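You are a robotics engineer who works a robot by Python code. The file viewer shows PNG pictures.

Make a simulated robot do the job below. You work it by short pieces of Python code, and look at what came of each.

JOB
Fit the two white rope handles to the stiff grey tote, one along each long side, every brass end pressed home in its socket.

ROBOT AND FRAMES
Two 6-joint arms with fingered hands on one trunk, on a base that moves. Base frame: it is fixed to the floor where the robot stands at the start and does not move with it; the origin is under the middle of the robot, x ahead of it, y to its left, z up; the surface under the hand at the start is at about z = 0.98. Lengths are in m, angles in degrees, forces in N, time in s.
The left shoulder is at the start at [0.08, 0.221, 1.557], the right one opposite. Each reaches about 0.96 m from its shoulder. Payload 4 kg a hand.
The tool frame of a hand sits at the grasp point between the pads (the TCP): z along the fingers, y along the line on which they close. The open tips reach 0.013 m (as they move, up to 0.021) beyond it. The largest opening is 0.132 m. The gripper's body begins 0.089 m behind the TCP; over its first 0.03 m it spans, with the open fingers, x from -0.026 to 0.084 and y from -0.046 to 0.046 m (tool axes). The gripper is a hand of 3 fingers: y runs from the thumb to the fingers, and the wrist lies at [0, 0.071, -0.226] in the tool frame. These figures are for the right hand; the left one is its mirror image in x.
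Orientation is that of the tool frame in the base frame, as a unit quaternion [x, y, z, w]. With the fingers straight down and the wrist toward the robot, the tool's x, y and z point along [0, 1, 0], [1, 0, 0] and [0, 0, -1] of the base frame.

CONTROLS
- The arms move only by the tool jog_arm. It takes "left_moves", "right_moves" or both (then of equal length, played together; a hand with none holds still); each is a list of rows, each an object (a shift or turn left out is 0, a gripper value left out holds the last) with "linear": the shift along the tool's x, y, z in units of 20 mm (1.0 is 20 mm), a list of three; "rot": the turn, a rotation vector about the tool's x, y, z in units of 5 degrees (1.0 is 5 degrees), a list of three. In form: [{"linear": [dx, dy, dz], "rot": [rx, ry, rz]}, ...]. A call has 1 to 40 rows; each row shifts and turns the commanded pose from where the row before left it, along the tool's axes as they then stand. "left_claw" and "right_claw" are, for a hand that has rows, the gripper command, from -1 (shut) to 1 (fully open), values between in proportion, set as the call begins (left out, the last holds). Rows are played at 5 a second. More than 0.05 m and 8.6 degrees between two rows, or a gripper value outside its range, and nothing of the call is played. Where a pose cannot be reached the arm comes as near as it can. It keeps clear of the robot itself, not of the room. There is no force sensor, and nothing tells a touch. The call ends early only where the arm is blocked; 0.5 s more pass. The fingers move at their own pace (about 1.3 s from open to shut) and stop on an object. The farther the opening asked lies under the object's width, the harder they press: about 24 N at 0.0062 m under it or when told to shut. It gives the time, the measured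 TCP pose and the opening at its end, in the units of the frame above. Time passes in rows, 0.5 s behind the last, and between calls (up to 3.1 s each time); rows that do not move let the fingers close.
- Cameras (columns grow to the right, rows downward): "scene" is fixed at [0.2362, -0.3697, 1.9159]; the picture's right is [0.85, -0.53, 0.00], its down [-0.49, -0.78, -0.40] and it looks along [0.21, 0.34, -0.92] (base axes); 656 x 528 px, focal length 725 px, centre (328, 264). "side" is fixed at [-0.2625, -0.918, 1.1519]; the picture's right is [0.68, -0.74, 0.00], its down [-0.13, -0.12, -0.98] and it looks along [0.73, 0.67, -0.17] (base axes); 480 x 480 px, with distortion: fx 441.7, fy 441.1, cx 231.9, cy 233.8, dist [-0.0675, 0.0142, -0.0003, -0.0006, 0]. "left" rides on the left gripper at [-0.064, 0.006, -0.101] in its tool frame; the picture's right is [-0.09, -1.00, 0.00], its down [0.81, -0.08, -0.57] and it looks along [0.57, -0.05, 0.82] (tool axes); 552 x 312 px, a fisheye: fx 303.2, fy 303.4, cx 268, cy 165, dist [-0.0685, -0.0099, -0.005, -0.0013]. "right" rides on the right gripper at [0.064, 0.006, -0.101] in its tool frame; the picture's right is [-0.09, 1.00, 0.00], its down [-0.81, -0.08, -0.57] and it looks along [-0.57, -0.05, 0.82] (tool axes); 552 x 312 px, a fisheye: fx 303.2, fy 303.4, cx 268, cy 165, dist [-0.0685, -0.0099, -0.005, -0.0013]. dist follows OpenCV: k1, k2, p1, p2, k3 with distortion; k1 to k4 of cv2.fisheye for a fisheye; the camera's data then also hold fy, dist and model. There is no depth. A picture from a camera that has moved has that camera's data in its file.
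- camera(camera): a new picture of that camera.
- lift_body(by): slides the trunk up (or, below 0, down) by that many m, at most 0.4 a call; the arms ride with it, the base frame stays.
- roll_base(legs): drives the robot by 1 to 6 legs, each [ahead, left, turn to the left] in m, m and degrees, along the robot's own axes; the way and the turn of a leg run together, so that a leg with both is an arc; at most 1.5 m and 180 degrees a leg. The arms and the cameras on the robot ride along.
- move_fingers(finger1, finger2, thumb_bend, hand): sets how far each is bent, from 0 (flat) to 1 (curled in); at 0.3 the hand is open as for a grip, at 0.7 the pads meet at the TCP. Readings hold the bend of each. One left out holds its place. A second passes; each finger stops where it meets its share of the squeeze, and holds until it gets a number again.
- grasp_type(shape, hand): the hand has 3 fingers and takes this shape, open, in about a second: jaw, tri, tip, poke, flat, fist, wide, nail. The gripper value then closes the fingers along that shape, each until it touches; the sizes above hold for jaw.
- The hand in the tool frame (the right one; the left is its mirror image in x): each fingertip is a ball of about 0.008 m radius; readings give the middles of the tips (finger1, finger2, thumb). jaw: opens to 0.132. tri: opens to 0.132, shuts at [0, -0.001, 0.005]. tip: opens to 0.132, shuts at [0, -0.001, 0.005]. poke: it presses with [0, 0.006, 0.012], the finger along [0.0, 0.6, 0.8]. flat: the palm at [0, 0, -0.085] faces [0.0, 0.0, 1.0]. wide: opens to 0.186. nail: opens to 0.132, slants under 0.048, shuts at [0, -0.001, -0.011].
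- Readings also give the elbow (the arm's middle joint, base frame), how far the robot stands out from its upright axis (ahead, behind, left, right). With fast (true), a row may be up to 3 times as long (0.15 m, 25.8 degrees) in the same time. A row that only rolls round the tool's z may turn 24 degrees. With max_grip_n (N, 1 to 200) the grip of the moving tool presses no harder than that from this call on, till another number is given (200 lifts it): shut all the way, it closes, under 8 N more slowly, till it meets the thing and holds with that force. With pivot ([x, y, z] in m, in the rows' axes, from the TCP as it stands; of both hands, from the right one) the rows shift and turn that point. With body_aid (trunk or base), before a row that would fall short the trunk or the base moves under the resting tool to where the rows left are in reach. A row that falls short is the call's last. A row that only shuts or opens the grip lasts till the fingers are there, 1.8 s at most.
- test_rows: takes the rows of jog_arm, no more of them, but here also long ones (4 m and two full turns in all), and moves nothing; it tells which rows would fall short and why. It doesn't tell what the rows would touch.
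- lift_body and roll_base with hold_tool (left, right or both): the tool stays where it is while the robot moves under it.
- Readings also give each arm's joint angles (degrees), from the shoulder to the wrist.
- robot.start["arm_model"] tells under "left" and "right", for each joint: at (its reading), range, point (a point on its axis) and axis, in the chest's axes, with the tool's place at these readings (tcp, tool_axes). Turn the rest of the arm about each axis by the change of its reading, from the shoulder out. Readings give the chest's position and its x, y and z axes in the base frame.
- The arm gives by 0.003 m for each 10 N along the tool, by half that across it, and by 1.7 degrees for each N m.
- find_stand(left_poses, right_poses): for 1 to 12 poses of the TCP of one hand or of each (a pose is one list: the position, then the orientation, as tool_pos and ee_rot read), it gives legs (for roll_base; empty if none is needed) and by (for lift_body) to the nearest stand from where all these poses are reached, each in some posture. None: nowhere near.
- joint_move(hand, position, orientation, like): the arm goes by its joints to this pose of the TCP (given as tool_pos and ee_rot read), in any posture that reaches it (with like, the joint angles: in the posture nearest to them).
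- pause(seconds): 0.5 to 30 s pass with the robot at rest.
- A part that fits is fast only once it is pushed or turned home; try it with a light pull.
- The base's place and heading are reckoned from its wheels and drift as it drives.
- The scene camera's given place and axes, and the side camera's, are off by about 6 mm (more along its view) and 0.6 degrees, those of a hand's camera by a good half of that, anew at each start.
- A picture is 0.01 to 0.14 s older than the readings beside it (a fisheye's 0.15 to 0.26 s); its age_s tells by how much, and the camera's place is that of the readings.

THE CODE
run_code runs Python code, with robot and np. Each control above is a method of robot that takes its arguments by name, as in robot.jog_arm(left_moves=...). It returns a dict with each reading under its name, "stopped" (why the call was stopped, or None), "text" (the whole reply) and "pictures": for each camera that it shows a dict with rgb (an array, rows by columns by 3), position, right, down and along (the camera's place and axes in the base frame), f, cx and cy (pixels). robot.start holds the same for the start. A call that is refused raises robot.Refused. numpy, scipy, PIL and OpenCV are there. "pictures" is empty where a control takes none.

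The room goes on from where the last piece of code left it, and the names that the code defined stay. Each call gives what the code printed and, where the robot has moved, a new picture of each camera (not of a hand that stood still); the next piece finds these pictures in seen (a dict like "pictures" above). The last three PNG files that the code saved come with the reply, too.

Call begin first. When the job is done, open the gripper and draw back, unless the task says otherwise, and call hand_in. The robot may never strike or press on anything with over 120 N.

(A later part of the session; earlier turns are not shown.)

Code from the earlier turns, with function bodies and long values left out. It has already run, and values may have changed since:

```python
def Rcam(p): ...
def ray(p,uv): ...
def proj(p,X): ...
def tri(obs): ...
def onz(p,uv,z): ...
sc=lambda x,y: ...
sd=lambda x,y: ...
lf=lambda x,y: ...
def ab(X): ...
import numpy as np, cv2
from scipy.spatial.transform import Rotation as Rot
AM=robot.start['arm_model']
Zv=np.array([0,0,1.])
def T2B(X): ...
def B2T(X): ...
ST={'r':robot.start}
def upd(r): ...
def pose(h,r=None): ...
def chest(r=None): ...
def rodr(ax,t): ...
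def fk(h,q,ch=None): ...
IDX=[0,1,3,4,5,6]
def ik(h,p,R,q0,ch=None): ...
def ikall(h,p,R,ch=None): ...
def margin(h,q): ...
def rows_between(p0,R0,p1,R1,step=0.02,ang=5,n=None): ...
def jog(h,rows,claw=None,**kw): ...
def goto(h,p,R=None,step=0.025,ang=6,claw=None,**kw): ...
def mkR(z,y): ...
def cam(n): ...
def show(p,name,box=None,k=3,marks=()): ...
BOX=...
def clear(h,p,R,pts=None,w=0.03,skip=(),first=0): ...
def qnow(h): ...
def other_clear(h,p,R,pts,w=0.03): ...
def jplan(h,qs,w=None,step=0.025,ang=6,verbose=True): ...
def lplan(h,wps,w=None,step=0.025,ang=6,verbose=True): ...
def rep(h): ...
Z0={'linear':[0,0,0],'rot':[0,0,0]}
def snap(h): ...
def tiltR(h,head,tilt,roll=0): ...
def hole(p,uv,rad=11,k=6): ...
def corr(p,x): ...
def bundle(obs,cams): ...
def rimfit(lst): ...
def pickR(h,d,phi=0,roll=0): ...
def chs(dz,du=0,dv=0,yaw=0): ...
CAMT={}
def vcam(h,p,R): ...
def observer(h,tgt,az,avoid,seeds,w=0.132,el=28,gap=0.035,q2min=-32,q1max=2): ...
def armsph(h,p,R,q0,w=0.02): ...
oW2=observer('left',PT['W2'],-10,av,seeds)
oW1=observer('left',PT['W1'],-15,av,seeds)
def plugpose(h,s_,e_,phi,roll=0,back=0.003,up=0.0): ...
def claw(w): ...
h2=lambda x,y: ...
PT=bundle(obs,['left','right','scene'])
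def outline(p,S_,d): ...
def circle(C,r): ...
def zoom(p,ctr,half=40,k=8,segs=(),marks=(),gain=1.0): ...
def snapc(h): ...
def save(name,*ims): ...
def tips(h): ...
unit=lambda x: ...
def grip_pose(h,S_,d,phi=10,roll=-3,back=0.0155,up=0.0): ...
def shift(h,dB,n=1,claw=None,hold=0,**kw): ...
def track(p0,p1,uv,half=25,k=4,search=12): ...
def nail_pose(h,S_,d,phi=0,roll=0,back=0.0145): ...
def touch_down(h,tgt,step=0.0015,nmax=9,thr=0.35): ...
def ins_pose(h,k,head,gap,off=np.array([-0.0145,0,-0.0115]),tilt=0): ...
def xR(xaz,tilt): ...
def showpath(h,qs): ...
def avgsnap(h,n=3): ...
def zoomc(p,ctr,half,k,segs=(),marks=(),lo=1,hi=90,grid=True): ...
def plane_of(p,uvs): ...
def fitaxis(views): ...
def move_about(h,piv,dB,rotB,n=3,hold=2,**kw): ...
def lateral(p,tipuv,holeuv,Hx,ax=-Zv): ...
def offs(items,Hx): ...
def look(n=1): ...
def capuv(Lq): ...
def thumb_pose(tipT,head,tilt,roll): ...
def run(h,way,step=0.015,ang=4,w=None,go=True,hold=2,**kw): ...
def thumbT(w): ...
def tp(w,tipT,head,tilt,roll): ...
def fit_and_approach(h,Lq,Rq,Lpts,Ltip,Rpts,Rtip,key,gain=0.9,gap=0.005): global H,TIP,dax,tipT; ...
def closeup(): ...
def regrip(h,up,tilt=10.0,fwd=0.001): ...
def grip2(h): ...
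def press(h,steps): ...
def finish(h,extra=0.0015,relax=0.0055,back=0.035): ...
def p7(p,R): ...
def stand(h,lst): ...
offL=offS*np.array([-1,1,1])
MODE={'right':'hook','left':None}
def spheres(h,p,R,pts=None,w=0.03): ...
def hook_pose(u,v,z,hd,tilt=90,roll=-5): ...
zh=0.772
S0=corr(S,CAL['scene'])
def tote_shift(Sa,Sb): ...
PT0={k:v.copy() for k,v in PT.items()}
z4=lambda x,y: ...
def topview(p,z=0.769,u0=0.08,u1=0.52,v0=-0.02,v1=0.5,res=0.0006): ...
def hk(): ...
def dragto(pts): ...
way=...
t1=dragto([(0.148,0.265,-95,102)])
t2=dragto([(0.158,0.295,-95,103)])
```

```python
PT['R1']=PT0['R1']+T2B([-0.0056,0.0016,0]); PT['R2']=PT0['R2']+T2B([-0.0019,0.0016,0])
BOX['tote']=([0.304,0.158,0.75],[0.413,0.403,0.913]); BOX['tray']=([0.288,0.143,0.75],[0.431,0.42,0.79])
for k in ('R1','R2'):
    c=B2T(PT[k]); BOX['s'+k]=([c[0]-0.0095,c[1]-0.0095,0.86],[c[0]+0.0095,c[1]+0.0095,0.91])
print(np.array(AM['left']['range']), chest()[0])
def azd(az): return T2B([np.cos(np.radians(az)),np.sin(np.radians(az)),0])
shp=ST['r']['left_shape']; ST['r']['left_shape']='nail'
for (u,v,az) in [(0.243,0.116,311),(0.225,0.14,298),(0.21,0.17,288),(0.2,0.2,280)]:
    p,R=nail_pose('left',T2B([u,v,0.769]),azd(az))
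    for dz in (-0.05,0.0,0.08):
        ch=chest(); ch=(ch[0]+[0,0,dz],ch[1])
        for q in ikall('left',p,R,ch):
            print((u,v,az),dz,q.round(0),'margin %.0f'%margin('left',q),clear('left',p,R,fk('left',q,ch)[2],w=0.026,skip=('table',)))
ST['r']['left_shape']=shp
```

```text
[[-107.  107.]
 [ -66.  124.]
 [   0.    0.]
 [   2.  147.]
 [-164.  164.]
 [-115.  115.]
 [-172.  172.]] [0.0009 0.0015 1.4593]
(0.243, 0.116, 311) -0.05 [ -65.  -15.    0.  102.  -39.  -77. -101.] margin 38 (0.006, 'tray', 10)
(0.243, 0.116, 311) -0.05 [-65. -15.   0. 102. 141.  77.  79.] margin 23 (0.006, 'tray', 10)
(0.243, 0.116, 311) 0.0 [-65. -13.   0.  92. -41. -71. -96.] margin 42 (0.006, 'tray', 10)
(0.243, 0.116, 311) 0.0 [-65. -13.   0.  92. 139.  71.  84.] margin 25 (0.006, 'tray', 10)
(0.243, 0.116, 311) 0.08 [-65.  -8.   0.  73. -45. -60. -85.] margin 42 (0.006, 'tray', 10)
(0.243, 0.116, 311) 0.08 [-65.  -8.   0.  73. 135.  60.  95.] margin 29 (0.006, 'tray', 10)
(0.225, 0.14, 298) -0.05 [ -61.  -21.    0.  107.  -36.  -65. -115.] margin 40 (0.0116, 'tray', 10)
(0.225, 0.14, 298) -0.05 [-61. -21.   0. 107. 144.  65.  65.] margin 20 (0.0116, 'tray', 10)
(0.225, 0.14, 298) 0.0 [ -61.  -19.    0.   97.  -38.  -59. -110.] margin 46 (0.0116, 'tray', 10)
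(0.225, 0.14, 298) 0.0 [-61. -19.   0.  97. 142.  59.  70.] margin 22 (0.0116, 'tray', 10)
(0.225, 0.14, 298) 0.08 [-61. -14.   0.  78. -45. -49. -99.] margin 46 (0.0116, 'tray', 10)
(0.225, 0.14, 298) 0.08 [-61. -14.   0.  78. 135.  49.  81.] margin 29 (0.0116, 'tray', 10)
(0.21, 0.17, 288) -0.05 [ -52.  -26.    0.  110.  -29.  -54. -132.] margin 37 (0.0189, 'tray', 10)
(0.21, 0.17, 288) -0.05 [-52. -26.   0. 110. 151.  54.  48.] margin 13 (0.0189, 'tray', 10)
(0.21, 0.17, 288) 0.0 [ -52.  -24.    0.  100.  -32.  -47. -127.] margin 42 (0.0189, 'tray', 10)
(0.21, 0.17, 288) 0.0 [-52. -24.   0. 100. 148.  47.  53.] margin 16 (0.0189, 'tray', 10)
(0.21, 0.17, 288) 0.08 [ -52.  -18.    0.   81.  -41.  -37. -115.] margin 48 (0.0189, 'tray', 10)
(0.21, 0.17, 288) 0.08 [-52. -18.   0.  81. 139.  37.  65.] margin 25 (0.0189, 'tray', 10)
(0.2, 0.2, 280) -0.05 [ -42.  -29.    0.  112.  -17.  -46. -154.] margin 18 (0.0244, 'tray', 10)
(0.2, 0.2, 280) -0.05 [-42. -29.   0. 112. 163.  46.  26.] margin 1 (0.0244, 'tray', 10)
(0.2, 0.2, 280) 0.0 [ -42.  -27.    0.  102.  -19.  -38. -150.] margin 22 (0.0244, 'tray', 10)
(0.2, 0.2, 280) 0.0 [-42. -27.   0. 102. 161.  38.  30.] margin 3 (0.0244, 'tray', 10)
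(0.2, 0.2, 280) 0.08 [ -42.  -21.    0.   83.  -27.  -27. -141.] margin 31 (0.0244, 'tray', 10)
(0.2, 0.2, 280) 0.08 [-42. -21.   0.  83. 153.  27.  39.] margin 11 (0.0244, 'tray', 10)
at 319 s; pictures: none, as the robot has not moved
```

```python
import time
print(np.array(AM['left']['tool_axes'])@np.array(AM['left']['axis'][6]))
ch0=chest()
for key in ('R2','R1'):
  for dz in (0.1,0.0,-0.1,-0.2,-0.28):
    ch=(ch0[0]+[0,0,dz],ch0[1]); q=np.array([-68,-28,0,108,85,40,13.]); out=[]
    for hd in range(80,-11,-5):
        p,R=ins_pose('left',key,hd,0.035,off=offL); q,e=ik('left',p,R,q,ch)
        if hd%10==0: out.append('%d:%s%s'%(hd,q[IDX].round(0).astype(int).tolist(),'' if e<1 else '!'))
    print(key,dz,' '.join(out))
```

```text
[-0.      0.6428 -0.7661]
R2 0.1 80:[-52, -6, 61, 71, 65, 38] 70:[-50, -11, 67, 62, 55, 43] 60:[-44, -16, 70, 46, 46, 54] 50:[-35, -19, 73, 20, 38, 74] 40:[-22, -21, 74, -19, 39, 105] 30:[-7, -21, 74, -51, 50, 128] 20:[6, -19, 73, -71, 66, 140] 10:[15, -15, 70, -83, 80, 144] 0:[19, -10, 66, -92, 92, 146] -10:[21, -4, 60, -98, 102, 145]
R2 0.0 80:[-52, -14, 89, 81, 60, 18] 70:[-50, -20, 93, 75, 49, 22] 60:[-44, -25, 96, 63, 36, 32] 50:[-35, -28, 98, 32, 23, 60] 40:[-22, -30, 100, -30, 24, 118] 30:[-7, -30, 99, -65, 41, 148] 20:[6, -28, 98, -79, 61, 158] 10:[15, -24, 96, -86, 78, 162] 0:[19, -19, 92, -91, 92, 164] -10:[21, -13, 88, -94, 104, 164]
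R2 -0.1 80:[-52, -18, 109, 91, 59, -1] 70:[-50, -24, 113, 90, 47, 1] 60:[-44, -29, 116, 86, 31, 5] 50:[-35, -33, 119, 69, 13, 21] 40:[-22, -36, 120, -64, 13, 153] 30:[-7, -35, 120, -83, 37, 171] 20:[6, -33, 117, -86, 59, 172]! 10:[14, -28, 113, -87, 77, 172]! 0:[19, -23, 109, -88, 91, 172]! -10:[21, -17, 104, -89, 104, 172]!
R2 -0.2 80:[-52, -17, 125, 101, 61, -21] 70:[-50, -23, 130, 105, 49, -22] 60:[-44, -29, 133, 112, 34, -26] 50:[-35, -34, 136, 134, 17, -45] 40:[-31, -36, 136, 164, 9, -74]! 30:[-33, -37, 135, 164, 6, -74]! 20:[-34, -37, 134, 164, 3, -74]! 10:[-36, -38, 134, 164, 0, -74]! 0:[19, -22, 129, 91, -92, 17] -10:[21, -16, 124, 94, -104, 19]
R2 -0.28 80:[-52, -13, 135, 108, 64, -37] 70:[-50, -19, 140, 116, 54, -40] 60:[-44, -25, 145, 129, 42, -48] 50:[-36, -30, 147, 153, 29, -67]! 40:[-34, -33, 147, 164, 24, -76]! 30:[-35, -34, 147, 164, 21, -75]! 20:[-37, -35, 146, 164, 18, -75]! 10:[-38, -37, 146, 164, 14, -74]! 0:[-40, -38, 146, 164, 11, -74]! -10:[-42, -40, 145, 164, 7, -73]!
R1 0.1 80:[-74, 3, 51, 84, 82, 36] 70:[-74, -3, 59, 79, 75, 36] 60:[-74, -9, 65, 73, 66, 38] 50:[-72, -14, 69, 63, 57, 43] 40:[-66, -19, 73, 47, 47, 54] 30:[-55, -23, 75, 19, 39, 75] 20:[-39, -24, 76, -22, 41, 107] 10:[-21, -24, 75, -55, 54, 130] 0:[-8, -21, 74, -75, 71, 140] -10:[1, -17, 71, -86, 85, 144]
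R1 0.0 80:[-74, -6, 82, 88, 81, 15] 70:[-74, -12, 87, 85, 72, 16] 60:[-74, -18, 92, 81, 62, 18] 50:[-72, -23, 95, 75, 51, 23] 40:[-66, -28, 98, 62, 38, 34] 30:[-55, -32, 100, 30, 25, 62] 20:[-39, -34, 101, -33, 26, 120] 10:[-21, -33, 101, -67, 46, 148] 0:[-8, -30, 99, -81, 67, 157] -10:[1, -26, 97, -88, 84, 161]
R1 -0.1 80:[-73, -10, 102, 90, 80, -2] 70:[-74, -16, 107, 91, 71, -2] 60:[-74, -22, 112, 90, 61, 0] 50:[-72, -27, 115, 88, 48, 3] 40:[-66, -33, 118, 83, 33, 8] 30:[-55, -37, 120, 61, 14, 30] 20:[-39, -39, 121, -61, 16, 150] 10:[-21, -39, 121, -82, 42, 169] 0:[-8, -35, 119, -87, 65, 172]! -10:[0, -31, 115, -88, 83, 172]!
R1 -0.2 80:[-73, -8, 117, 93, 81, -19] 70:[-74, -15, 123, 96, 72, -19] 60:[-74, -21, 128, 99, 62, -19] 50:[-72, -27, 132, 103, 50, -19] 40:[-66, -34, 135, 108, 35, -21] 30:[-55, -39, 138, 127, 15, -38] 20:[-51, -41, 138, 164, 7, -74]! 10:[-52, -41, 137, 164, 4, -74]! 0:[-54, -42, 136, 164, 1, -74]! -10:[0, -31, 134, 88, -84, 13]
R1 -0.28 80:[-73, -4, 127, 95, 82, -34] 70:[-74, -10, 133, 101, 74, -35] 60:[-74, -16, 139, 107, 66, -36] 50:[-72, -23, 143, 114, 55, -38] 40:[-66, -30, 147, 125, 42, -43]! 30:[-57, -36, 147, 142, 24, -56]! 20:[-52, -38, 147, 164, 16, -76]! 10:[-54, -39, 147, 164, 14, -76]! 0:[-56, -41, 147, 164, 12, -75]! -10:[-58, -42, 147, 164, 9, -74]!
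at 319 s; pictures: none, as the robot has not moved
```

```python
t1=dragto([(0.163,0.315,-95,103.5)])
# slacken: move the hook toward the inside of the loop, then up
way=[hook_pose(0.166,0.298,zh+0.001,-95,103),hook_pose(0.166,0.295,0.80,-95,103),hook_pose(0.16,0.28,0.86,-95,100)]
run('right',way,step=0.012,ang=3)
Sc=avgsnap('scene',2); t2,tvf=topview(Sc); save('a.png',t1,t2)
```

```text
rows 3 ikerr 0.0 maxdq 1.2 margin 28.0 clear (0.003, 'table', 8) at 2 other 0.043 qend [-75.   9.   0.  72. -37. -86. -58.]
right T [0.1044 0.3165 0.7804] z [-0.061  0.232 -0.971] y [-0.994  0.069  0.079] q [-75.7, 9.7, 0.0, 71.4, -37.3, -86.6, -57.6] w 0.0462 t 320.2
  ! right joints allow a turn about the tool's z of: [250.0, -90.0]
[0.1639 0.3132 0.7718]
[array([-5.8,  1.6]), array([-1.9,  1.6])]
rows 11 ikerr 0.0 maxdq 2.2 margin 12.6 clear (0.0034, 'table', 8) at 0 other -0.029 qend [ -76.    5.    0.   93.  -36. -102.  -69.]
right hand would fall short: row 9, 10, 11 (row 9: the arm would meet the other arm; short by 0.004 m and 0.0 degrees; the last pose is in reach with the trunk moved by 0.05 m; with body_aid the robot looks for a place from which the rows are in reach)
at 320 s; pictures: scene, right, side, a.png
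```

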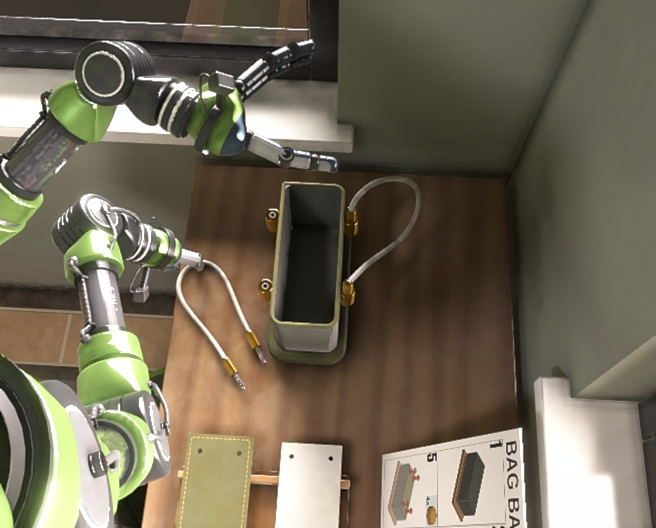

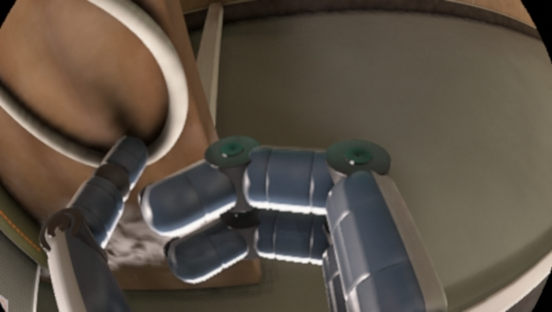

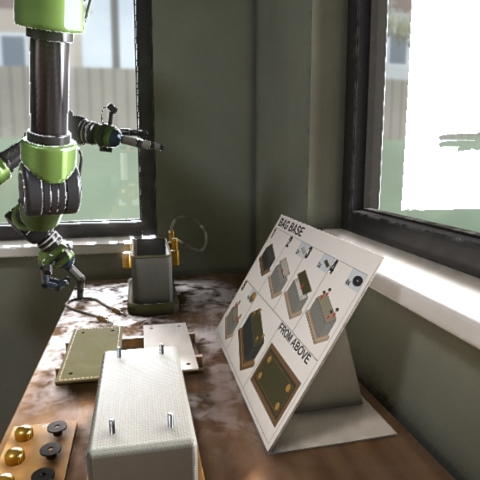

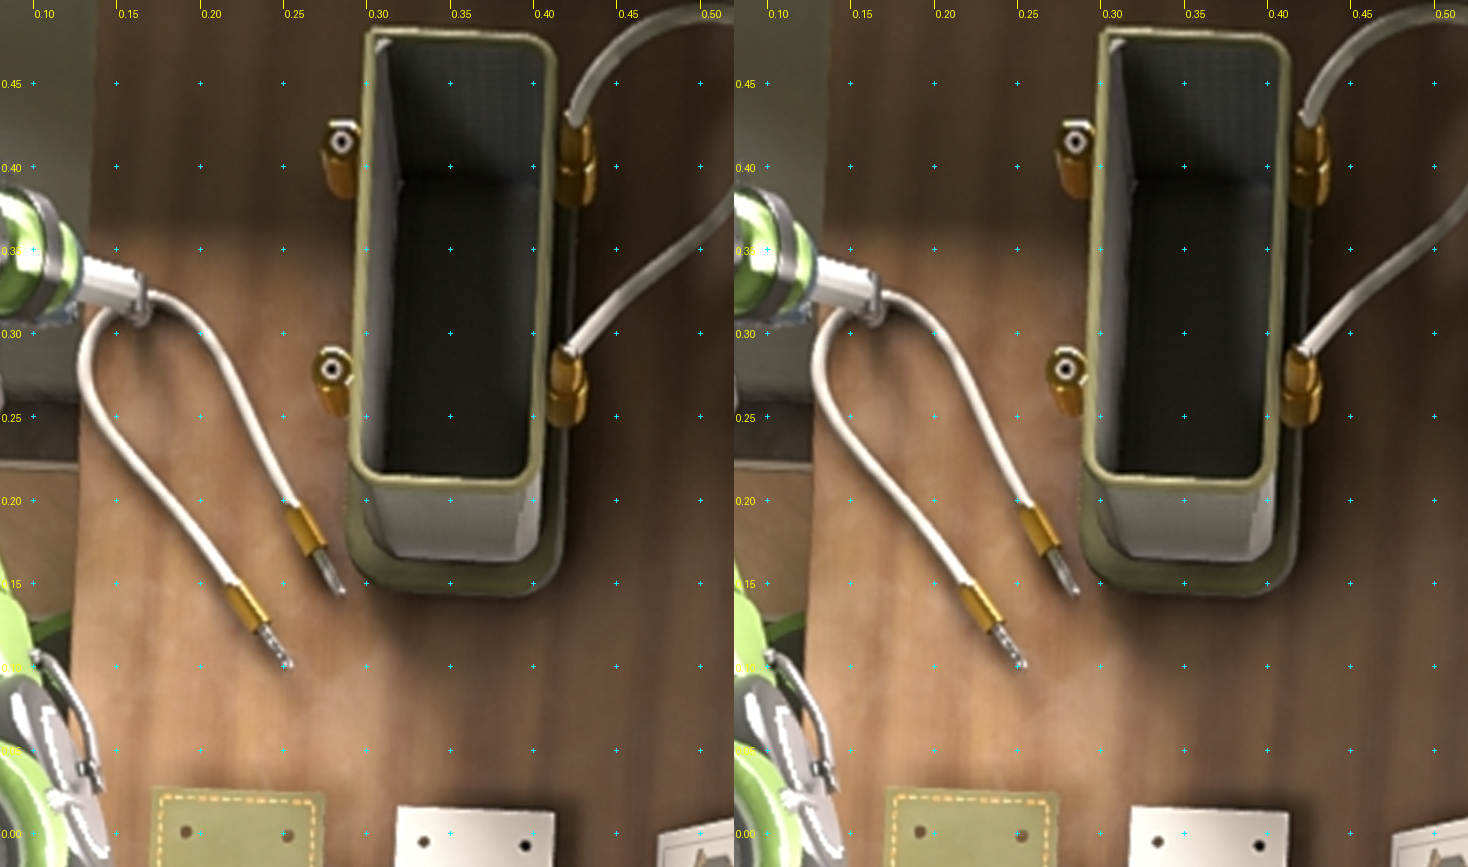

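```python
way=[hook_pose(0.166,0.296,zh+0.001,-95,103),hook_pose(0.167,0.294,0.785,-95,103)]
if run('right',way,step=0.008,ang=3):
    r=upd(robot.lift_body(by=0.08)); print(chest()[0]); rep('right'); rep('left'); print(hk())
Sc=avgsnap('scene',2); t2,tvf=topview(Sc); save('a.png',t2)
```

```text
rows 5 ikerr 0.0 maxdq 1.6 margin 26.0 clear (0.0032, 'table', 8) at 0 other 0.037 qend [-76.   6.   0.  79. -37. -89. -60.]
right T [0.1069 0.2971 0.7928] z [-0.075  0.23  -0.97 ] y [-0.994  0.057  0.09 ] q [-75.9, 5.6, 0.0, 78.9, -36.7, -89.0, -60.0] w 0.0462 t 321.8
  ! right joints allow a turn about the tool's z of: [250.0, -100.0]
[-0.0001  0.0017  1.5382]
right T [0.108  0.2981 0.8731] z [-0.075  0.23  -0.97 ] y [-0.994  0.059  0.09 ] q [-75.9, 5.6, 0.0, 78.7, -36.7, -88.9, -59.9] w 0.0462 t 323.3
left T [0.3703 0.3436 1.2703] z [ 0.963  0.239 -0.127] y [-0.212  0.957  0.197] q [0.2, -18.4, 0.0, 138.9, 62.4, -72.1, 34.3] w 0.1313 t 323.3
[0.1673 0.2955 0.8638]
at 323 s; pictures: scene, right, left, side, a.png
```

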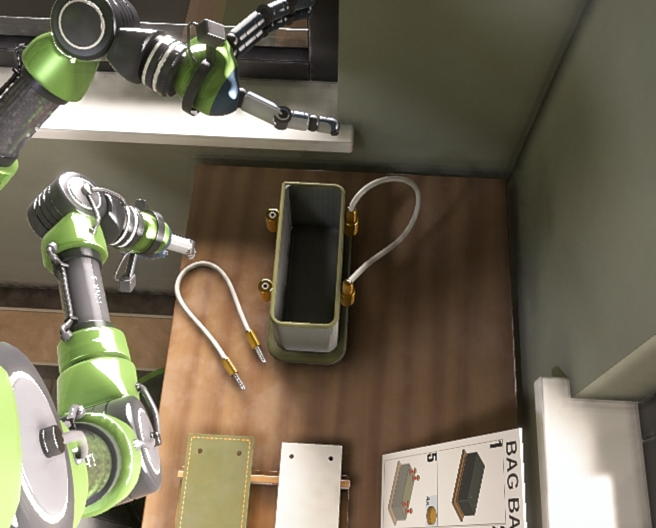

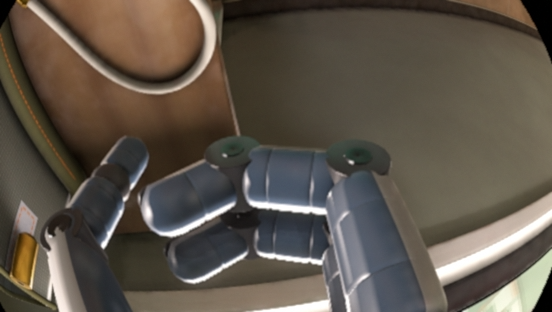

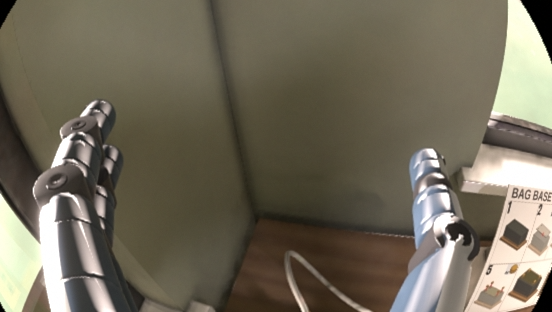

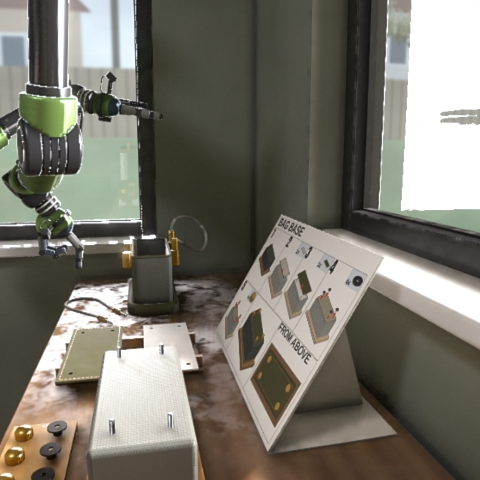

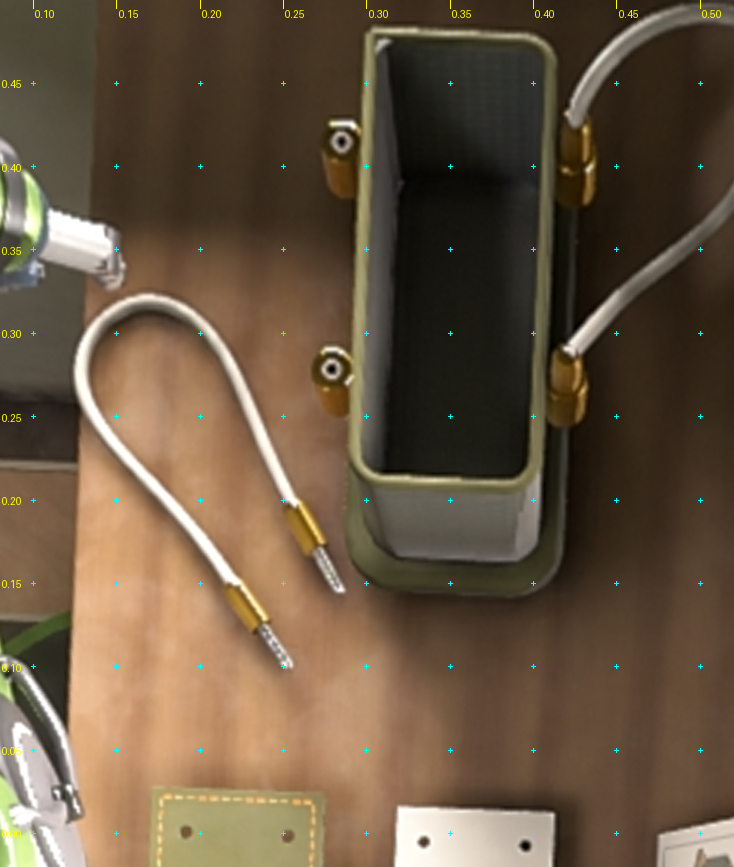

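```python
MODE['right']=None
shp=ST['r']['left_shape']; ST['r']['left_shape']='nail'
qI={}
for hd in (15,20,25,30):
    p,R=ins_pose('left','R2',hd,0.045,off=offL); q,e=ik('left',p,R,[6,-19,0,73,-71,66,140]); qI[hd]=q
    p2,R2_=ins_pose('left','R2',hd,0.001,off=offL*[1.3,1,1],tilt=10); q2,e2=ik('left',p2,R2_,q)
    print(hd,q.round(0),round(e,2),q2.round(0),clear('left',p2,R2_,fk('left',q2)[2],w=0.014,skip=('sR2',)))
p,R=ins_pose('left','R2',20,0.045,off=offL)
av=[armsph('left',p,R,qI[20])]
BOX['ropeA']=([0.26,0.19,0.9],[0.315,0.34,1.06])
seedsR=[[-20,10,0,80,0,60,0],[-20,10,0,80,90,-60,0],[-20,10,0,80,-90,60,0],[0,20,0,70,-90,-60,0],[0,20,0,70,90,60,0],[-10,0,0,100,60,-70,-60],[-10,0,0,100,-60,-70,60]]
for az in (110,125,140):
    print(az); oR=observer('right',PT['R2']+[0,0,0.01],az,av,seedsR,q1max=60)
ST['r']['left_shape']=shp
```

```text
15 [ 11. -20.   0.  80. -79.  72. 148.] 0.0 [ 10. -19.   0.  79. -86.  68. 157.] (0.0018, 'tote', 0)
20 [  6. -22.   0.  81. -73.  64. 145.] 0.0 [  5. -21.   0.  80. -80.  60. 155.] (0.003, 'tote', 0)
25 [  0. -23.   0.  82. -65.  55. 141.] 0.0 [ -0. -22.   0.  81. -73.  51. 152.] (0.0042, 'tote', 0)
30 [ -7. -24.   0.  83. -55.  47. 134.] 0.0 [ -6. -23.   0.  81. -63.  42. 147.] (0.0053, 'tote', 0)
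110
cost 12.3 [-32. -11.   0.  66.  34.  54.  36.] tcp [0.49  0.127 1.028] uv [163. 222.] d 0.247 az 109 el 29 other 0.119 world 0.024
cost 178.8 [-15.   1.   0.  63. 105. -58.  50.] tcp [0.371 0.324 0.882] uv [163. 256.] d 0.169 az 149 el 12 other 0.035 world -0.012
cost 7.9 [-10.   4.   0.  67. -62.  38.  16.] tcp [0.45  0.343 1.095] uv [251.  44.] d 0.169 az 149 el 30 other 0.104 world 0.025
cost 232.5 [  8.  15.   0.  64. -99. -46. -16.] tcp [0.83  0.056 1.03 ] uv [169. 141.] d 0.548 az 142 el 9 other 0.310 world -0.012
cost 104.2 [-12.  10.   0.  65.  91.  61.   2.] tcp [0.666 0.013 1.04 ] uv [233.  36.] d 0.436 az 143 el 25 other 0.171 world 0.002
cost 330.7 [ 16.  31.   0. 113. -27. -17. -97.] tcp [0.8   0.105 1.603] uv [375. 176.] d 0.832 az 145 el 47 other 0.360 world -0.012
cost 11.2 [-27.  -3.   0.  94. -16. -80.  81.] tcp [0.513 0.149 0.951] uv [374. 148.] d 0.217 az 143 el 27 other 0.116 world 0.023
125
cost 24.7 [-23.  -3.   0.  69.  51.  66.  53.] tcp [0.58  0.055 1.047] uv [283.  66.] d 0.350 az 124 el 28 other 0.103 world 0.024
cost 177.9 [-16.   2.   0.  64. 101. -58.  45.] tcp [0.384 0.335 0.891] uv [163. 275.] d 0.169 az 154 el 19 other 0.035 world -0.012
cost 6.9 [-11.   5.   0.  67. -63.  37.  15.] tcp [0.451 0.352 1.093] uv [259.  45.] d 0.168 az 152 el 30 other 0.106 world 0.025
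cost 231.8 [  8.  15.   0.  64. -99. -46. -16.] tcp [0.831 0.056 1.031] uv [167. 141.] d 0.549 az 142 el 9 other 0.311 world -0.012
cost 86.9 [-9. 11.  0. 65. 91. 61.  1.] tcp [ 0.679 -0.007  1.05 ] uv [226.  35.] d 0.462 az 142 el 24 other 0.195 world 0.007
cost 326.0 [ 16.  31.   0. 113. -27. -18. -96.] tcp [0.804 0.105 1.591] uv [375. 174.] d 0.825 az 145 el 46 other 0.360 world -0.012
cost 13.2 [-24.  -2.   0.  94. -19. -80.  82.] tcp [0.545 0.14  0.973] uv [374. 130.] d 0.251 az 147 el 28 other 0.141 world 0.031
140
cost 24.7 [-23.  -4.   0.  69.  51.  65.  52.] tcp [0.575 0.055 1.045] uv [283.  83.] d 0.347 az 123 el 28 other 0.103 world 0.024
cost 177.3 [-16.   4.   0.  63.  97. -61.  45.] tcp [0.385 0.34  0.894] uv [163. 276.] d 0.169 az 157 el 20 other 0.035 world -0.012
cost 6.2 [-11.   6.   0.  67. -65.  35.  15.] tcp [0.452 0.361 1.092] uv [267.  45.] d 0.168 az 155 el 30 other 0.108 world 0.025
cost 231.4 [  8.  15.   0.  64. -99. -46. -16.] tcp [0.83  0.054 1.029] uv [168. 141.] d 0.549 az 141 el 9 other 0.311 world -0.012
cost 76.4 [-7. 11.  0. 65. 91. 62.  1.] tcp [ 0.683 -0.026  1.052] uv [224.  44.] d 0.478 az 141 el 24 other 0.211 world 0.009
cost 326.5 [ 16.  32.   0. 111. -27. -18. -96.] tcp [0.816 0.104 1.589] uv [374. 175.] d 0.830 az 146 el 46 other 0.361 world -0.012
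cost 13.7 [-24.  -1.   0.  94. -21. -79.  82.] tcp [0.556 0.14  0.982] uv [374. 125.] d 0.261 az 148 el 28 other 0.148 world 0.035
at 323 s; pictures: none, as the robot has not moved
```

```python
def cam_to_tool(h,tgt,A,E,d,roll,uv):
    "tool pose that puts the hand camera at (A,E,d) from tgt with tgt at pixel uv"
    los=T2B([np.cos(np.radians(A))*np.cos(np.radians(E)),np.sin(np.radians(A))*np.cos(np.radians(E)),-np.sin(np.radians(E))])
    c0=vcam(h,np.zeros(3),np.eye(3)); dt=ray(c0,uv)[1]
    upT=np.array([1.,0,0])*(1 if h=='right' else -1); e2=unit(upT-dt*(upT@dt)); Mt=np.array([dt,e2,np.cross(dt,e2)]).T
    f2=unit(Zv-los*(Zv@los)); f2=Rot.from_rotvec(los*np.radians(roll)).apply(f2); Mb=np.array([los,f2,np.cross(los,f2)]).T
    R=Mb@Mt.T; return tgt-los*d-R@CAMT[h][0],R
def obs_search(h,tgt,avoid,As,Es,ds,w=0.132,gap=0.03,wc=0.015,rolls=range(-180,180,30),top=12):
    D=np.vstack([a_[0] for a_ in avoid]); r2=np.concatenate([a_[1] for a_ in avoid]); cand=[]
    for A in As:
      for E in Es:
        for d in ds:
          for roll in rolls:
            for uv in [(u_,v_) for u_ in (190,268,350) for v_ in (50,110,170,230,270)]:
                p,R=cam_to_tool(h,tgt,A,E,d,roll,uv); C,r1=spheres(h,p,R,None,w)
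                oc=(np.linalg.norm(C[:,None]-D[None],axis=2)-r1[:,None]-r2[None]).min()
                if oc<gap: continue
                cl=clear(h,p,R,None,w)[0]
                if cl<wc: continue
                cand.append((d,A,E,roll,uv,p,R,oc,cl))
    return cand
shp=ST['r']['left_shape']; ST['r']['left_shape']='nail'
p,R=ins_pose('left','R2',20,0.045,off=offL); p2,R2_=ins_pose('left','R2',20,0.001,off=offL*[1.3,1,1],tilt=10)
av=[armsph('left',p,R,qI[20]),armsph('left',p2,R2_,qI[20])]
ST['r']['left_shape']=shp
t0=time.time(); cand=obs_search('right',PT['R2']+[0,0,0.01],av,(110,120,130),(20,30),(0.15,0.175,0.2)); print(len(cand),time.time()-t0)
from collections import Counter
print(Counter([(c[0],c[1],c[2]) for c in cand]))
for c in cand:
    if c[0]<0.19: print(c[:5],B2T(c[5]).round(3),B2T(c[6][:,2]).round(2),round(c[7],3),c[8])
```

```text
0 2.8606956005096436
Counter()
at 323 s; pictures: none, as the robot has not moved
```

```python
BOX['ropeA']=([0.27,0.20,0.9],[0.305,0.33,1.05])
for w_ in (0.132,0.05):
    cand=obs_search('right',PT['R2']+[0,0,0.01],av,(110,120,130,140),(20,28,36),(0.175,0.2,0.225,0.25),w=w_,gap=0.025,wc=0.012)
    print(w_,len(cand),sorted(Counter([(c[0],c[1],c[2]) for c in cand]).items()))
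    if w_>0.1: candO=cand
print(oW1,oW2)
```

```text
0.132 233 [((0.225, 110, 20), 1), ((0.225, 110, 28), 1), ((0.225, 110, 36), 6), ((0.225, 120, 36), 5), ((0.225, 130, 28), 1), ((0.225, 130, 36), 10), ((0.225, 140, 20), 3), ((0.225, 140, 28), 4), ((0.225, 140, 36), 12), ((0.25, 110, 20), 4), ((0.25, 110, 28), 15), ((0.25, 110, 36), 16), ((0.25, 120, 20), 2), ((0.25, 120, 28), 15), ((0.25, 120, 36), 27), ((0.25, 130, 20), 7), ((0.25, 130, 28), 14), ((0.25, 130, 36), 36), ((0.25, 140, 20), 7), ((0.25, 140, 28), 13), ((0.25, 140, 36), 34)]
0.05 530 [((0.2, 110, 36), 1), ((0.2, 130, 36), 1), ((0.2, 140, 28), 3), ((0.2, 140, 36), 4), ((0.225, 110, 36), 10), ((0.225, 120, 20), 2), ((0.225, 120, 28), 2), ((0.225, 120, 36), 10), ((0.225, 130, 20), 13), ((0.225, 130, 28), 15), ((0.225, 130, 36), 22), ((0.225, 140, 20), 13), ((0.225, 140, 28), 17), ((0.225, 140, 36), 24), ((0.25, 110, 20), 4), ((0.25, 110, 28), 11), ((0.25, 110, 36), 20), ((0.25, 120, 20), 11), ((0.25, 120, 28), 34), ((0.25, 120, 36), 39), ((0.25, 130, 20), 24), ((0.25, 130, 28), 40), ((0.25, 130, 36), 83), ((0.25, 140, 20), 17), ((0.25, 140, 28), 28), ((0.25, 140, 36), 82)]
[array([-21.234 , -20.5149,   0.    , 123.245 ,  16.7571, -42.3574, 162.4008]), array([ -1.3723, -22.0917,   0.    , 115.6009,  73.3726, -53.7001, 110.9055]), array([  0.8085, -30.2085,   0.    , 115.4873,  66.4457, -84.1536,  -4.6433]), array([  1.5488, -30.3781,   0.    , 115.9509,  69.9899, -71.3715, -24.4347]), array([  1.9609, -21.6708,   0.    , 120.147 ,  61.5073, -87.276 ,  30.8446])] [array([ -9.6942, -20.1679,   0.    , 119.1085,  13.9703, -32.0358, 154.1441]), array([-11.9321, -24.5136,   0.    , 125.0024,  27.6387, -87.7894,  16.3209]), array([ -2.3719, -26.3173,   0.    , 114.7862,  67.5535, -75.4975, -37.7143]), array([ -8.1372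, -27.2991,   0.    , 115.2632,  54.3298, -66.0334,   6.6188]), array([  0.246 , -18.1462,   0.    , 114.527 ,  61.3237, -48.841 ,  89.8857])]
at 323 s; pictures: none, as the robot has not moved
```

```python
def obs_ik(h,cand,avoid,seeds,w=0.132,maxn=60):
    D=np.vstack([a_[0] for a_ in avoid]); r2=np.concatenate([a_[1] for a_ in avoid]); out=[]
    for c in cand[:maxn]:
        for q0 in seeds:
            q,e=ik(h,c[5],c[6],q0)
            if e<1:
                pts=fk(h,q)[2]; C,r1=spheres(h,c[5],c[6],pts,w)
                oc=(np.linalg.norm(C[:,None]-D[None],axis=2)-r1[:,None]-r2[None]).min(); cl=clear(h,c[5],c[6],pts,w)
                print(c[:5],'tcp',B2T(c[5]).round(3),'z',B2T(c[6][:,2]).round(2),q.round(0),'mg %.0f other %.3f'%(margin(h,q),oc),cl)
                out.append((c,q))
    return out
sel=[c for c in candO if c[0]<0.23 and c[1]<=130]
res=obs_ik('right',sel,av,[[-20,0,0,80,-40,-60,20],[-20,0,0,80,20,50,20]])
```

```text
(0.225, 110, 20, 150, (190, 50)) tcp [0.295 0.236 0.986] z [-0.41  0.69 -0.6 ] [ -15.  -21.    0.  105. -106.   35.  -31.] mg 42 other 0.040 (0.014, 'ropeA', 1)
(0.225, 110, 20, 150, (190, 50)) tcp [0.295 0.236 0.986] z [-0.41  0.69 -0.6 ] [ -15.  -21.    0.  105. -106.   35.  -31.] mg 42 other 0.040 (0.014, 'ropeA', 1)
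(0.225, 110, 36, -120, (190, 50)) tcp [0.349 0.287 1.021] z [-0.56  0.7  -0.44] [-14.  -1.   0.  99.  23. -83. -93.] mg 32 other 0.069 (0.019, 'plugW1', 9)
(0.225, 110, 36, -120, (190, 50)) tcp [0.349 0.287 1.021] z [-0.56  0.7  -0.44] [ -14.   -1.    0.   99. -157.   83.   87.] mg 7 other 0.069 (0.019, 'plugW1', 9)
(0.225, 110, 36, -120, (190, 110)) tcp [0.329 0.28  1.011] z [-0.7   0.56 -0.44] [-15.   4.   0.  94.  24. -92. -97.] mg 23 other 0.047 (0.0143, 'ropeA', 0)
(0.225, 110, 36, -120, (190, 110)) tcp [0.329 0.28  1.011] z [-0.7   0.56 -0.44] [ -15.    4.    0.   94. -156.   92.   83.] mg 8 other 0.047 (0.0143, 'ropeA', 0)
(0.225, 110, 36, -120, (190, 170)) tcp [0.31  0.27  1.006] z [-0.81  0.42 -0.41] [ -16.    8.    0.   87.   26.  -99. -101.] mg 16 other 0.029 (0.0129, 'ropeA', 0)
(0.225, 110, 36, -120, (190, 170)) tcp [0.31  0.27  1.006] z [-0.81  0.42 -0.41] [ -16.    8.    0.   87. -154.   99.   79.] mg 10 other 0.029 (0.0129, 'ropeA', 0)
(0.225, 110, 36, -90, (190, 110)) tcp [0.345 0.281 1.005] z [-0.64  0.72 -0.27] [-10.   6.   0.  84.  36. -98. -79.] mg 17 other 0.037 (0.0131, 'tote', 8)
(0.225, 110, 36, -90, (190, 110)) tcp [0.345 0.281 1.005] z [-0.64  0.72 -0.27] [ -10.    6.    0.   84. -144.   98.  101.] mg 17 other 0.037 (0.0131, 'tote', 8)
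(0.225, 120, 36, -120, (190, 110)) tcp [0.339 0.286 1.011] z [-0.78  0.43 -0.44] [ -15.   10.    0.   86.   25.  -94. -107.] mg 21 other 0.053 (0.0143, 'ropeA', 0)
(0.225, 120, 36, -120, (190, 110)) tcp [0.339 0.286 1.011] z [-0.78  0.43 -0.44] [ -15.   10.    0.   86. -155.   94.   73.] mg 9 other 0.053 (0.0143, 'ropeA', 0)
(0.225, 120, 36, -120, (190, 170)) tcp [0.322 0.273 1.006] z [-0.87  0.27 -0.41] [ -16.   14.    0.   78.   25. -102. -111.] mg 13 other 0.040 (0.0129, 'ropeA', 0)
(0.225, 120, 36, -120, (190, 170)) tcp [0.322 0.273 1.006] z [-0.87  0.27 -0.41] [ -16.   14.    0.   78. -155.  102.   69.] mg 9 other 0.040 (0.0129, 'ropeA', 0)
(0.225, 120, 36, -90, (190, 170)) tcp [0.334 0.282 1.009] z [-0.86  0.48 -0.17] [ -11.   18.    0.   65.   37. -107.  -93.] mg 8 other 0.025 (0.0154, 'ropeA', 8)
(0.225, 120, 36, -90, (190, 170)) tcp [0.334 0.282 1.009] z [-0.86  0.48 -0.17] [ -11.   18.    0.   65. -143.  107.   87.] mg 8 other 0.025 (0.0154, 'ropeA', 8)
(0.225, 120, 36, -60, (190, 110)) tcp [0.367 0.287 0.993] z [-0.62  0.77 -0.16] [  -6.   13.    0.   66.   45. -105.  -68.] mg 10 other 0.032 (0.0132, 'tote', 8)
(0.225, 120, 36, -60, (190, 110)) tcp [0.367 0.287 0.993] z [-0.62  0.77 -0.16] [  -6.   13.    0.   66. -135.  105.  112.] mg 10 other 0.032 (0.0132, 'tote', 8)
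(0.225, 130, 28, 120, (350, 110)) tcp [0.351 0.282 1.006] z [-0.14  0.91 -0.4 ] [-12. -14.   0.  87. 124. -55.  68.] mg 40 other 0.025 (0.0141, 'ropeA', 4)
(0.225, 130, 36, -120, (190, 170)) tcp [0.334 0.278 1.006] z [-0.9   0.11 -0.41] [ -17.   21.    0.   69.   23. -102. -121.] mg 13 other 0.046 (0.0129, 'ropeA', 0)
(0.225, 130, 36, -120, (190, 170)) tcp [0.334 0.278 1.006] z [-0.9   0.11 -0.41] [ -17.   21.    0.   69. -157.  102.   59.] mg 7 other 0.046 (0.0129, 'ropeA', 0)
(0.225, 130, 36, -120, (190, 230)) tcp [0.321 0.26  1.006] z [-0.94 -0.05 -0.33] [ -19.   25.    0.   59.   21. -108. -125.] mg 7 other 0.038 (0.0135, 'tote', 8)
(0.225, 130, 36, -120, (190, 230)) tcp [0.321 0.26  1.006] z [-0.94 -0.05 -0.33] [ -19.   25.    0.   59. -159.  108.   55.] mg 5 other 0.038 (0.0135, 'tote', 8)
(0.225, 130, 36, -120, (190, 270)) tcp [0.313 0.249 1.01 ] z [-0.96 -0.15 -0.23] [ -20.   29.    0.   50.   20. -111. -127.] mg 4 other 0.037 (0.0147, 'ropeA', 8)
(0.225, 130, 36, -120, (190, 270)) tcp [0.313 0.249 1.01 ] z [-0.96 -0.15 -0.23] [ -20.   29.    0.   50. -160.  111.   53.] mg 4 other 0.037 (0.0147, 'ropeA', 8)
(0.225, 130, 36, -90, (190, 170)) tcp [0.344 0.289 1.009] z [-0.93  0.32 -0.17] [ -13.   27.    0.   51.   32. -107. -103.] mg 8 other 0.036 (0.0129, 'plugW1', 10)
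(0.225, 130, 36, -90, (190, 170)) tcp [0.344 0.289 1.009] z [-0.93  0.32 -0.17] [ -13.   27.    0.   50. -148.  107.   77.] mg 8 other 0.036 (0.0129, 'plugW1', 10)
(0.225, 130, 36, 90, (350, 110)) tcp [0.33  0.278 1.013] z [-0.24  0.92 -0.31] [ -8.  -8.   0.  79. 115. -82.  52.] mg 33 other 0.037 (0.0193, 'tote', 4)
(0.225, 130, 36, 90, (350, 110)) tcp [0.33  0.278 1.013] z [-0.24  0.92 -0.31] [ -8.  -8.   0.  79. 115. -82.  52.] mg 33 other 0.037 (0.0193, 'tote', 4)
(0.225, 130, 36, 90, (350, 170)) tcp [0.347 0.293 1.013] z [-0.07  0.97 -0.24] [-11.  -8.   0.  77. 122. -77.  37.] mg 38 other 0.047 (0.0155, 'ropeA', 12)
(0.225, 130, 36, 120, (190, 110)) tcp [0.335 0.25  0.977] z [-0.17  0.44 -0.88] [-17. -13.   0. 106.  59. -53. 122.] mg 41 other 0.032 (0.0148, 'ropeA', 4)
(0.225, 130, 36, 120, (190, 110)) tcp [0.335 0.25  0.977] z [-0.17  0.44 -0.88] [-17. -13.   0. 106.  59. -53. 122.] mg 41 other 0.032 (0.0148, 'ropeA', 4)
(0.225, 130, 36, 120, (350, 170)) tcp [0.362 0.301 1.008] z [ 0.09  0.86 -0.5 ] [-21. -16.   0.  93. 125. -38.  54.] mg 39 other 0.040 (0.0172, 'ropeA', 16)
(0.225, 130, 36, 150, (350, 170)) tcp [0.376 0.301 0.996] z [ 0.13  0.65 -0.75] [ -29.  -15.    0.  103. -152.    9.  -16.] mg 12 other 0.028 (0.0159, 'ropeA', 6)
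at 323 s; pictures: none, as the robot has not moved
```

```python
ropeBox=BOX.pop('ropeA')
MODE['right']='hook'
qRpark=[5,5,0,108,23,-83,-93]
for qs in ([[-76,-8,0,92,-37,-89,-60],[-60,-15,0,105,-25,-89,-65],[-40,-15,0,118,0,-85,-80],qRpark],
           [[-72,-8,0,90,-37,-89,-60],[-55,-18,0,105,-25,-85,-65],[-35,-18,0,120,0,-85,-80],qRpark]):
    rows=jplan('right',qs); print(robot.test_rows(right_moves=rows[:40])['text'].split('\n')[0])
print(B2T(fk('right',qRpark)[0]),B2T(fk('right',qRpark)[2].T).T.round(3))
```

```text
rows 31 min clear (0.04, 'sR1', 9) at 11 start (0.0941, 'table', 8) end (0.1218, 'plugW2', 8) other 0.036
TCP path [[0.104, 0.296, 0.872], [0.148, 0.204, 0.87], [0.185, 0.201, 0.926], [0.218, 0.242, 1.009], [0.304, 0.27, 1.039], [0.405, 0.273, 1.075], [0.51, 0.247, 1.116]]
every row is in reach
rows 31 min clear (0.0257, 'tote', 9) at 12 start (0.0941, 'table', 8) end (0.1218, 'plugW2', 8) other 0.036
TCP path [[0.104, 0.296, 0.872], [0.162, 0.202, 0.851], [0.21, 0.172, 0.899], [0.228, 0.21, 1.0], [0.307, 0.248, 1.03], [0.404, 0.262, 1.069], [0.51, 0.245, 1.115]]
every row is in reach
[0.531  0.2373 1.125 ] [[ 0.182 -0.14   1.643]
 [ 0.183 -0.14   1.539]
 [ 0.192 -0.135  1.427]
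 [ 0.246 -0.107  1.169]
 [ 0.348 -0.052  1.177]
 [ 0.536  0.049  1.268]
 [ 0.552  0.089  1.213]]
at 323 s; pictures: scene, side
```

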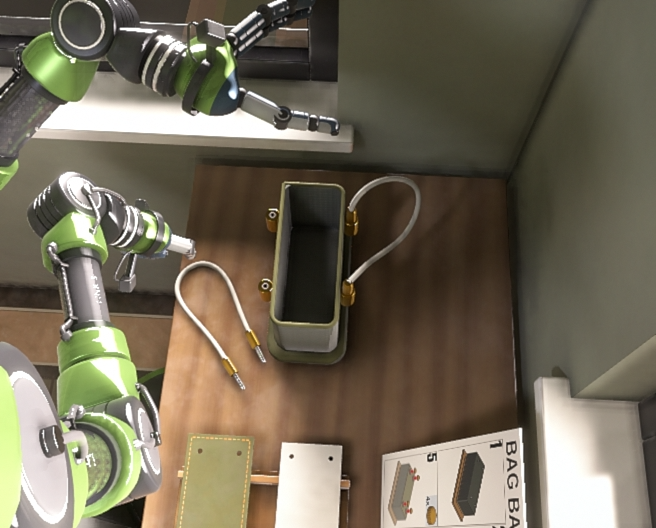

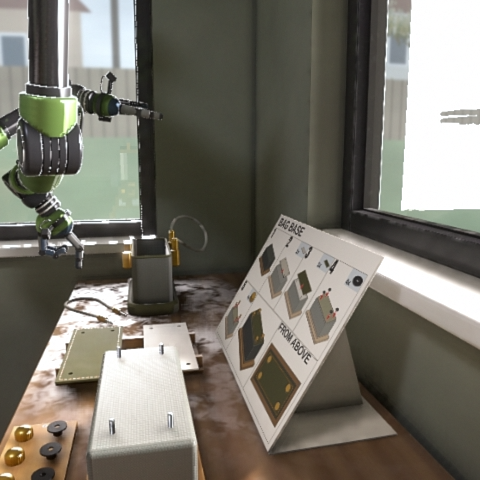

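```python
rows=jplan('right',[[-76,-8,0,92,-37,-89,-60],[-60,-15,0,105,-25,-89,-65],[-40,-15,0,118,0,-85,-80],qRpark])
jog('right',rows+[Z0]*2); rep('right')
upd(robot.grasp_type(shape='jaw',hand='right')); MODE['right']=None; print(ST['r']['right_grip_width'],ST['r']['right_fingertips'])
# left arm: plan
Sg=T2B([0.2365,0.125,0.769]); dg=azd(305)
pP,RP=nail_pose('left',Sg,dg)
for z_ in (0,0.05,0.12,0.25):
    print(z_,[q.round(0) for q in ikall('left',pP+[0,0,z_],RP)])
print(qnow('left'))
```

```text
rows 31 min clear (0.04, 'sR1', 9) at 11 start (0.0941, 'table', 8) end (0.1218, 'plugW2', 8) other 0.036
TCP path [[0.104, 0.296, 0.872], [0.148, 0.204, 0.87], [0.185, 0.201, 0.926], [0.218, 0.242, 1.009], [0.304, 0.27, 1.039], [0.405, 0.273, 1.075], [0.51, 0.247, 1.116]]
right T [0.5356 0.2362 1.1264] z [-0.214  0.897 -0.387] y [-0.611  0.186  0.769] q [5.2, 4.8, 0.0, 108.5, 23.4, -83.2, -92.8] w 0.0462 t 330.0
  ! right joints allow a turn about the tool's z of: [50.0, -60.0]
0.1295 [[0.0118, 0.0722, 0.0059], [-0.0118, 0.0729, 0.0057], [0.0003, -0.0706, 0.0054]]
0 [array([-64., -10.,   0.,  75., -45., -55., -91.]), array([-64., -10.,   0.,  75., 135.,  55.,  89.])]
0.05 [array([-64., -14.,   0.,  87., -42., -62., -98.]), array([-64., -14.,   0.,  88., 138.,  62.,  82.])]
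0.12 [array([ -64.,  -17.,    0.,  102.,  -38.,  -71., -106.]), array([-64., -17.,   0., 102., 142.,  71.,  74.])]
0.25 [array([ -64.,  -17.,    0.,  124.,  -36.,  -88., -119.]), array([-64., -17.,   0., 124., 144.,  88.,  61.])]
[  0.2 -18.5   0.  139.2  62.4 -72.1  34.4]
at 331 s; pictures: scene, right, side
```

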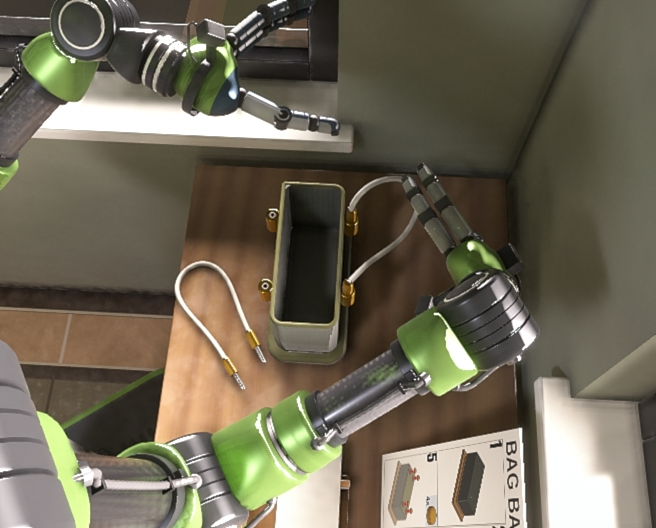

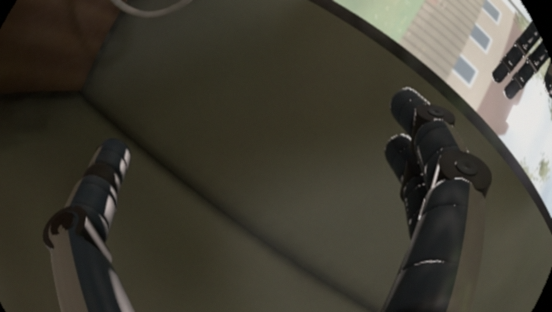

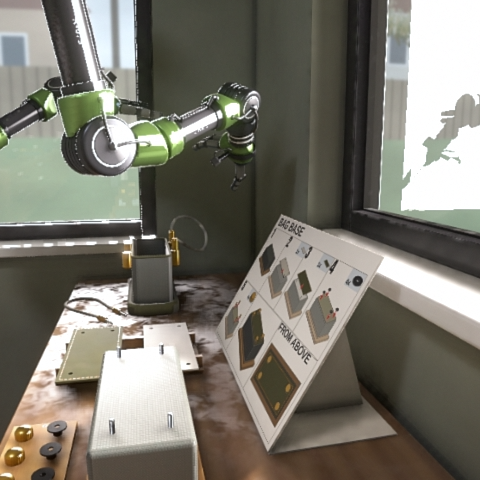

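```python
upd(robot.grasp_type(shape='nail',hand='left'))
r=jog('left',[Z0]*3,claw=claw(0.026),max_grip_n=20); print(r['left_grip_width'],r['left_fingertips'])
qa=[-35,-24,0,128,75,-20,25]; qb=[-42,-24,0,126,80,22,20]; qc=[-58,-20,0,115,110,55,40]; qd=[-64,-17,0,102,142,71,74]
rows=jplan('left',[qa]); print(robot.test_rows(left_moves=rows[:40])['text'].split('\n')[0])
rows=jplan('left',[qa,qb,qc,qd])
for q in (qa,qb,qc,qd):
    f=fk('left',q); print(B2T(f[0]).round(3),B2T(f[1][:,2]).round(2),clear('left',*f),other_clear('left',*f))
```

```text
0.0263 [[-0.0121, 0.021, -0.0108], [0.0122, 0.0214, -0.0112], [-0.0005, -0.0215, -0.0121]]
rows 8 min clear (0.1381, 'wallV', 18) at 1 start (0.1233, 'wallV', 18) end (0.2318, 'wallV', 19) other 0.091
TCP path [[0.368, 0.342, 1.272], [0.379, 0.325, 1.276], [0.388, 0.308, 1.279], [0.395, 0.292, 1.279], [0.4, 0.277, 1.278], [0.403, 0.263, 1.274], [0.405, 0.25, 1.268], [0.404, 0.239, 1.259], [0.402, 0.228, 1.249]]
every row is in reach
rows 35 min clear (0.0161, 'tote', 9) at 33 start (0.1233, 'wallV', 18) end (0.019, 'tote', 10) other 0.087
TCP path [[0.368, 0.342, 1.272], [0.405, 0.25, 1.268], [0.379, 0.299, 1.255], [0.354, 0.315, 1.168], [0.321, 0.259, 1.043], [0.278, 0.193, 0.938]]
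[0.402 0.228 1.249] [0.95 0.32 0.04] (0.2318, 'wallV', 19) 0.091
[0.355 0.332 1.249] [0.62 0.79 0.03] (0.1909, 'wallV', 5) 0.122
[0.321 0.259 1.043] [ 0.39  0.61 -0.69] (0.113, 'tote', 0) 0.108
[0.227 0.134 0.876] [-0.01 -0.   -1.  ] (0.019, 'tote', 10) 0.091
at 335 s; pictures: scene, left, side
```

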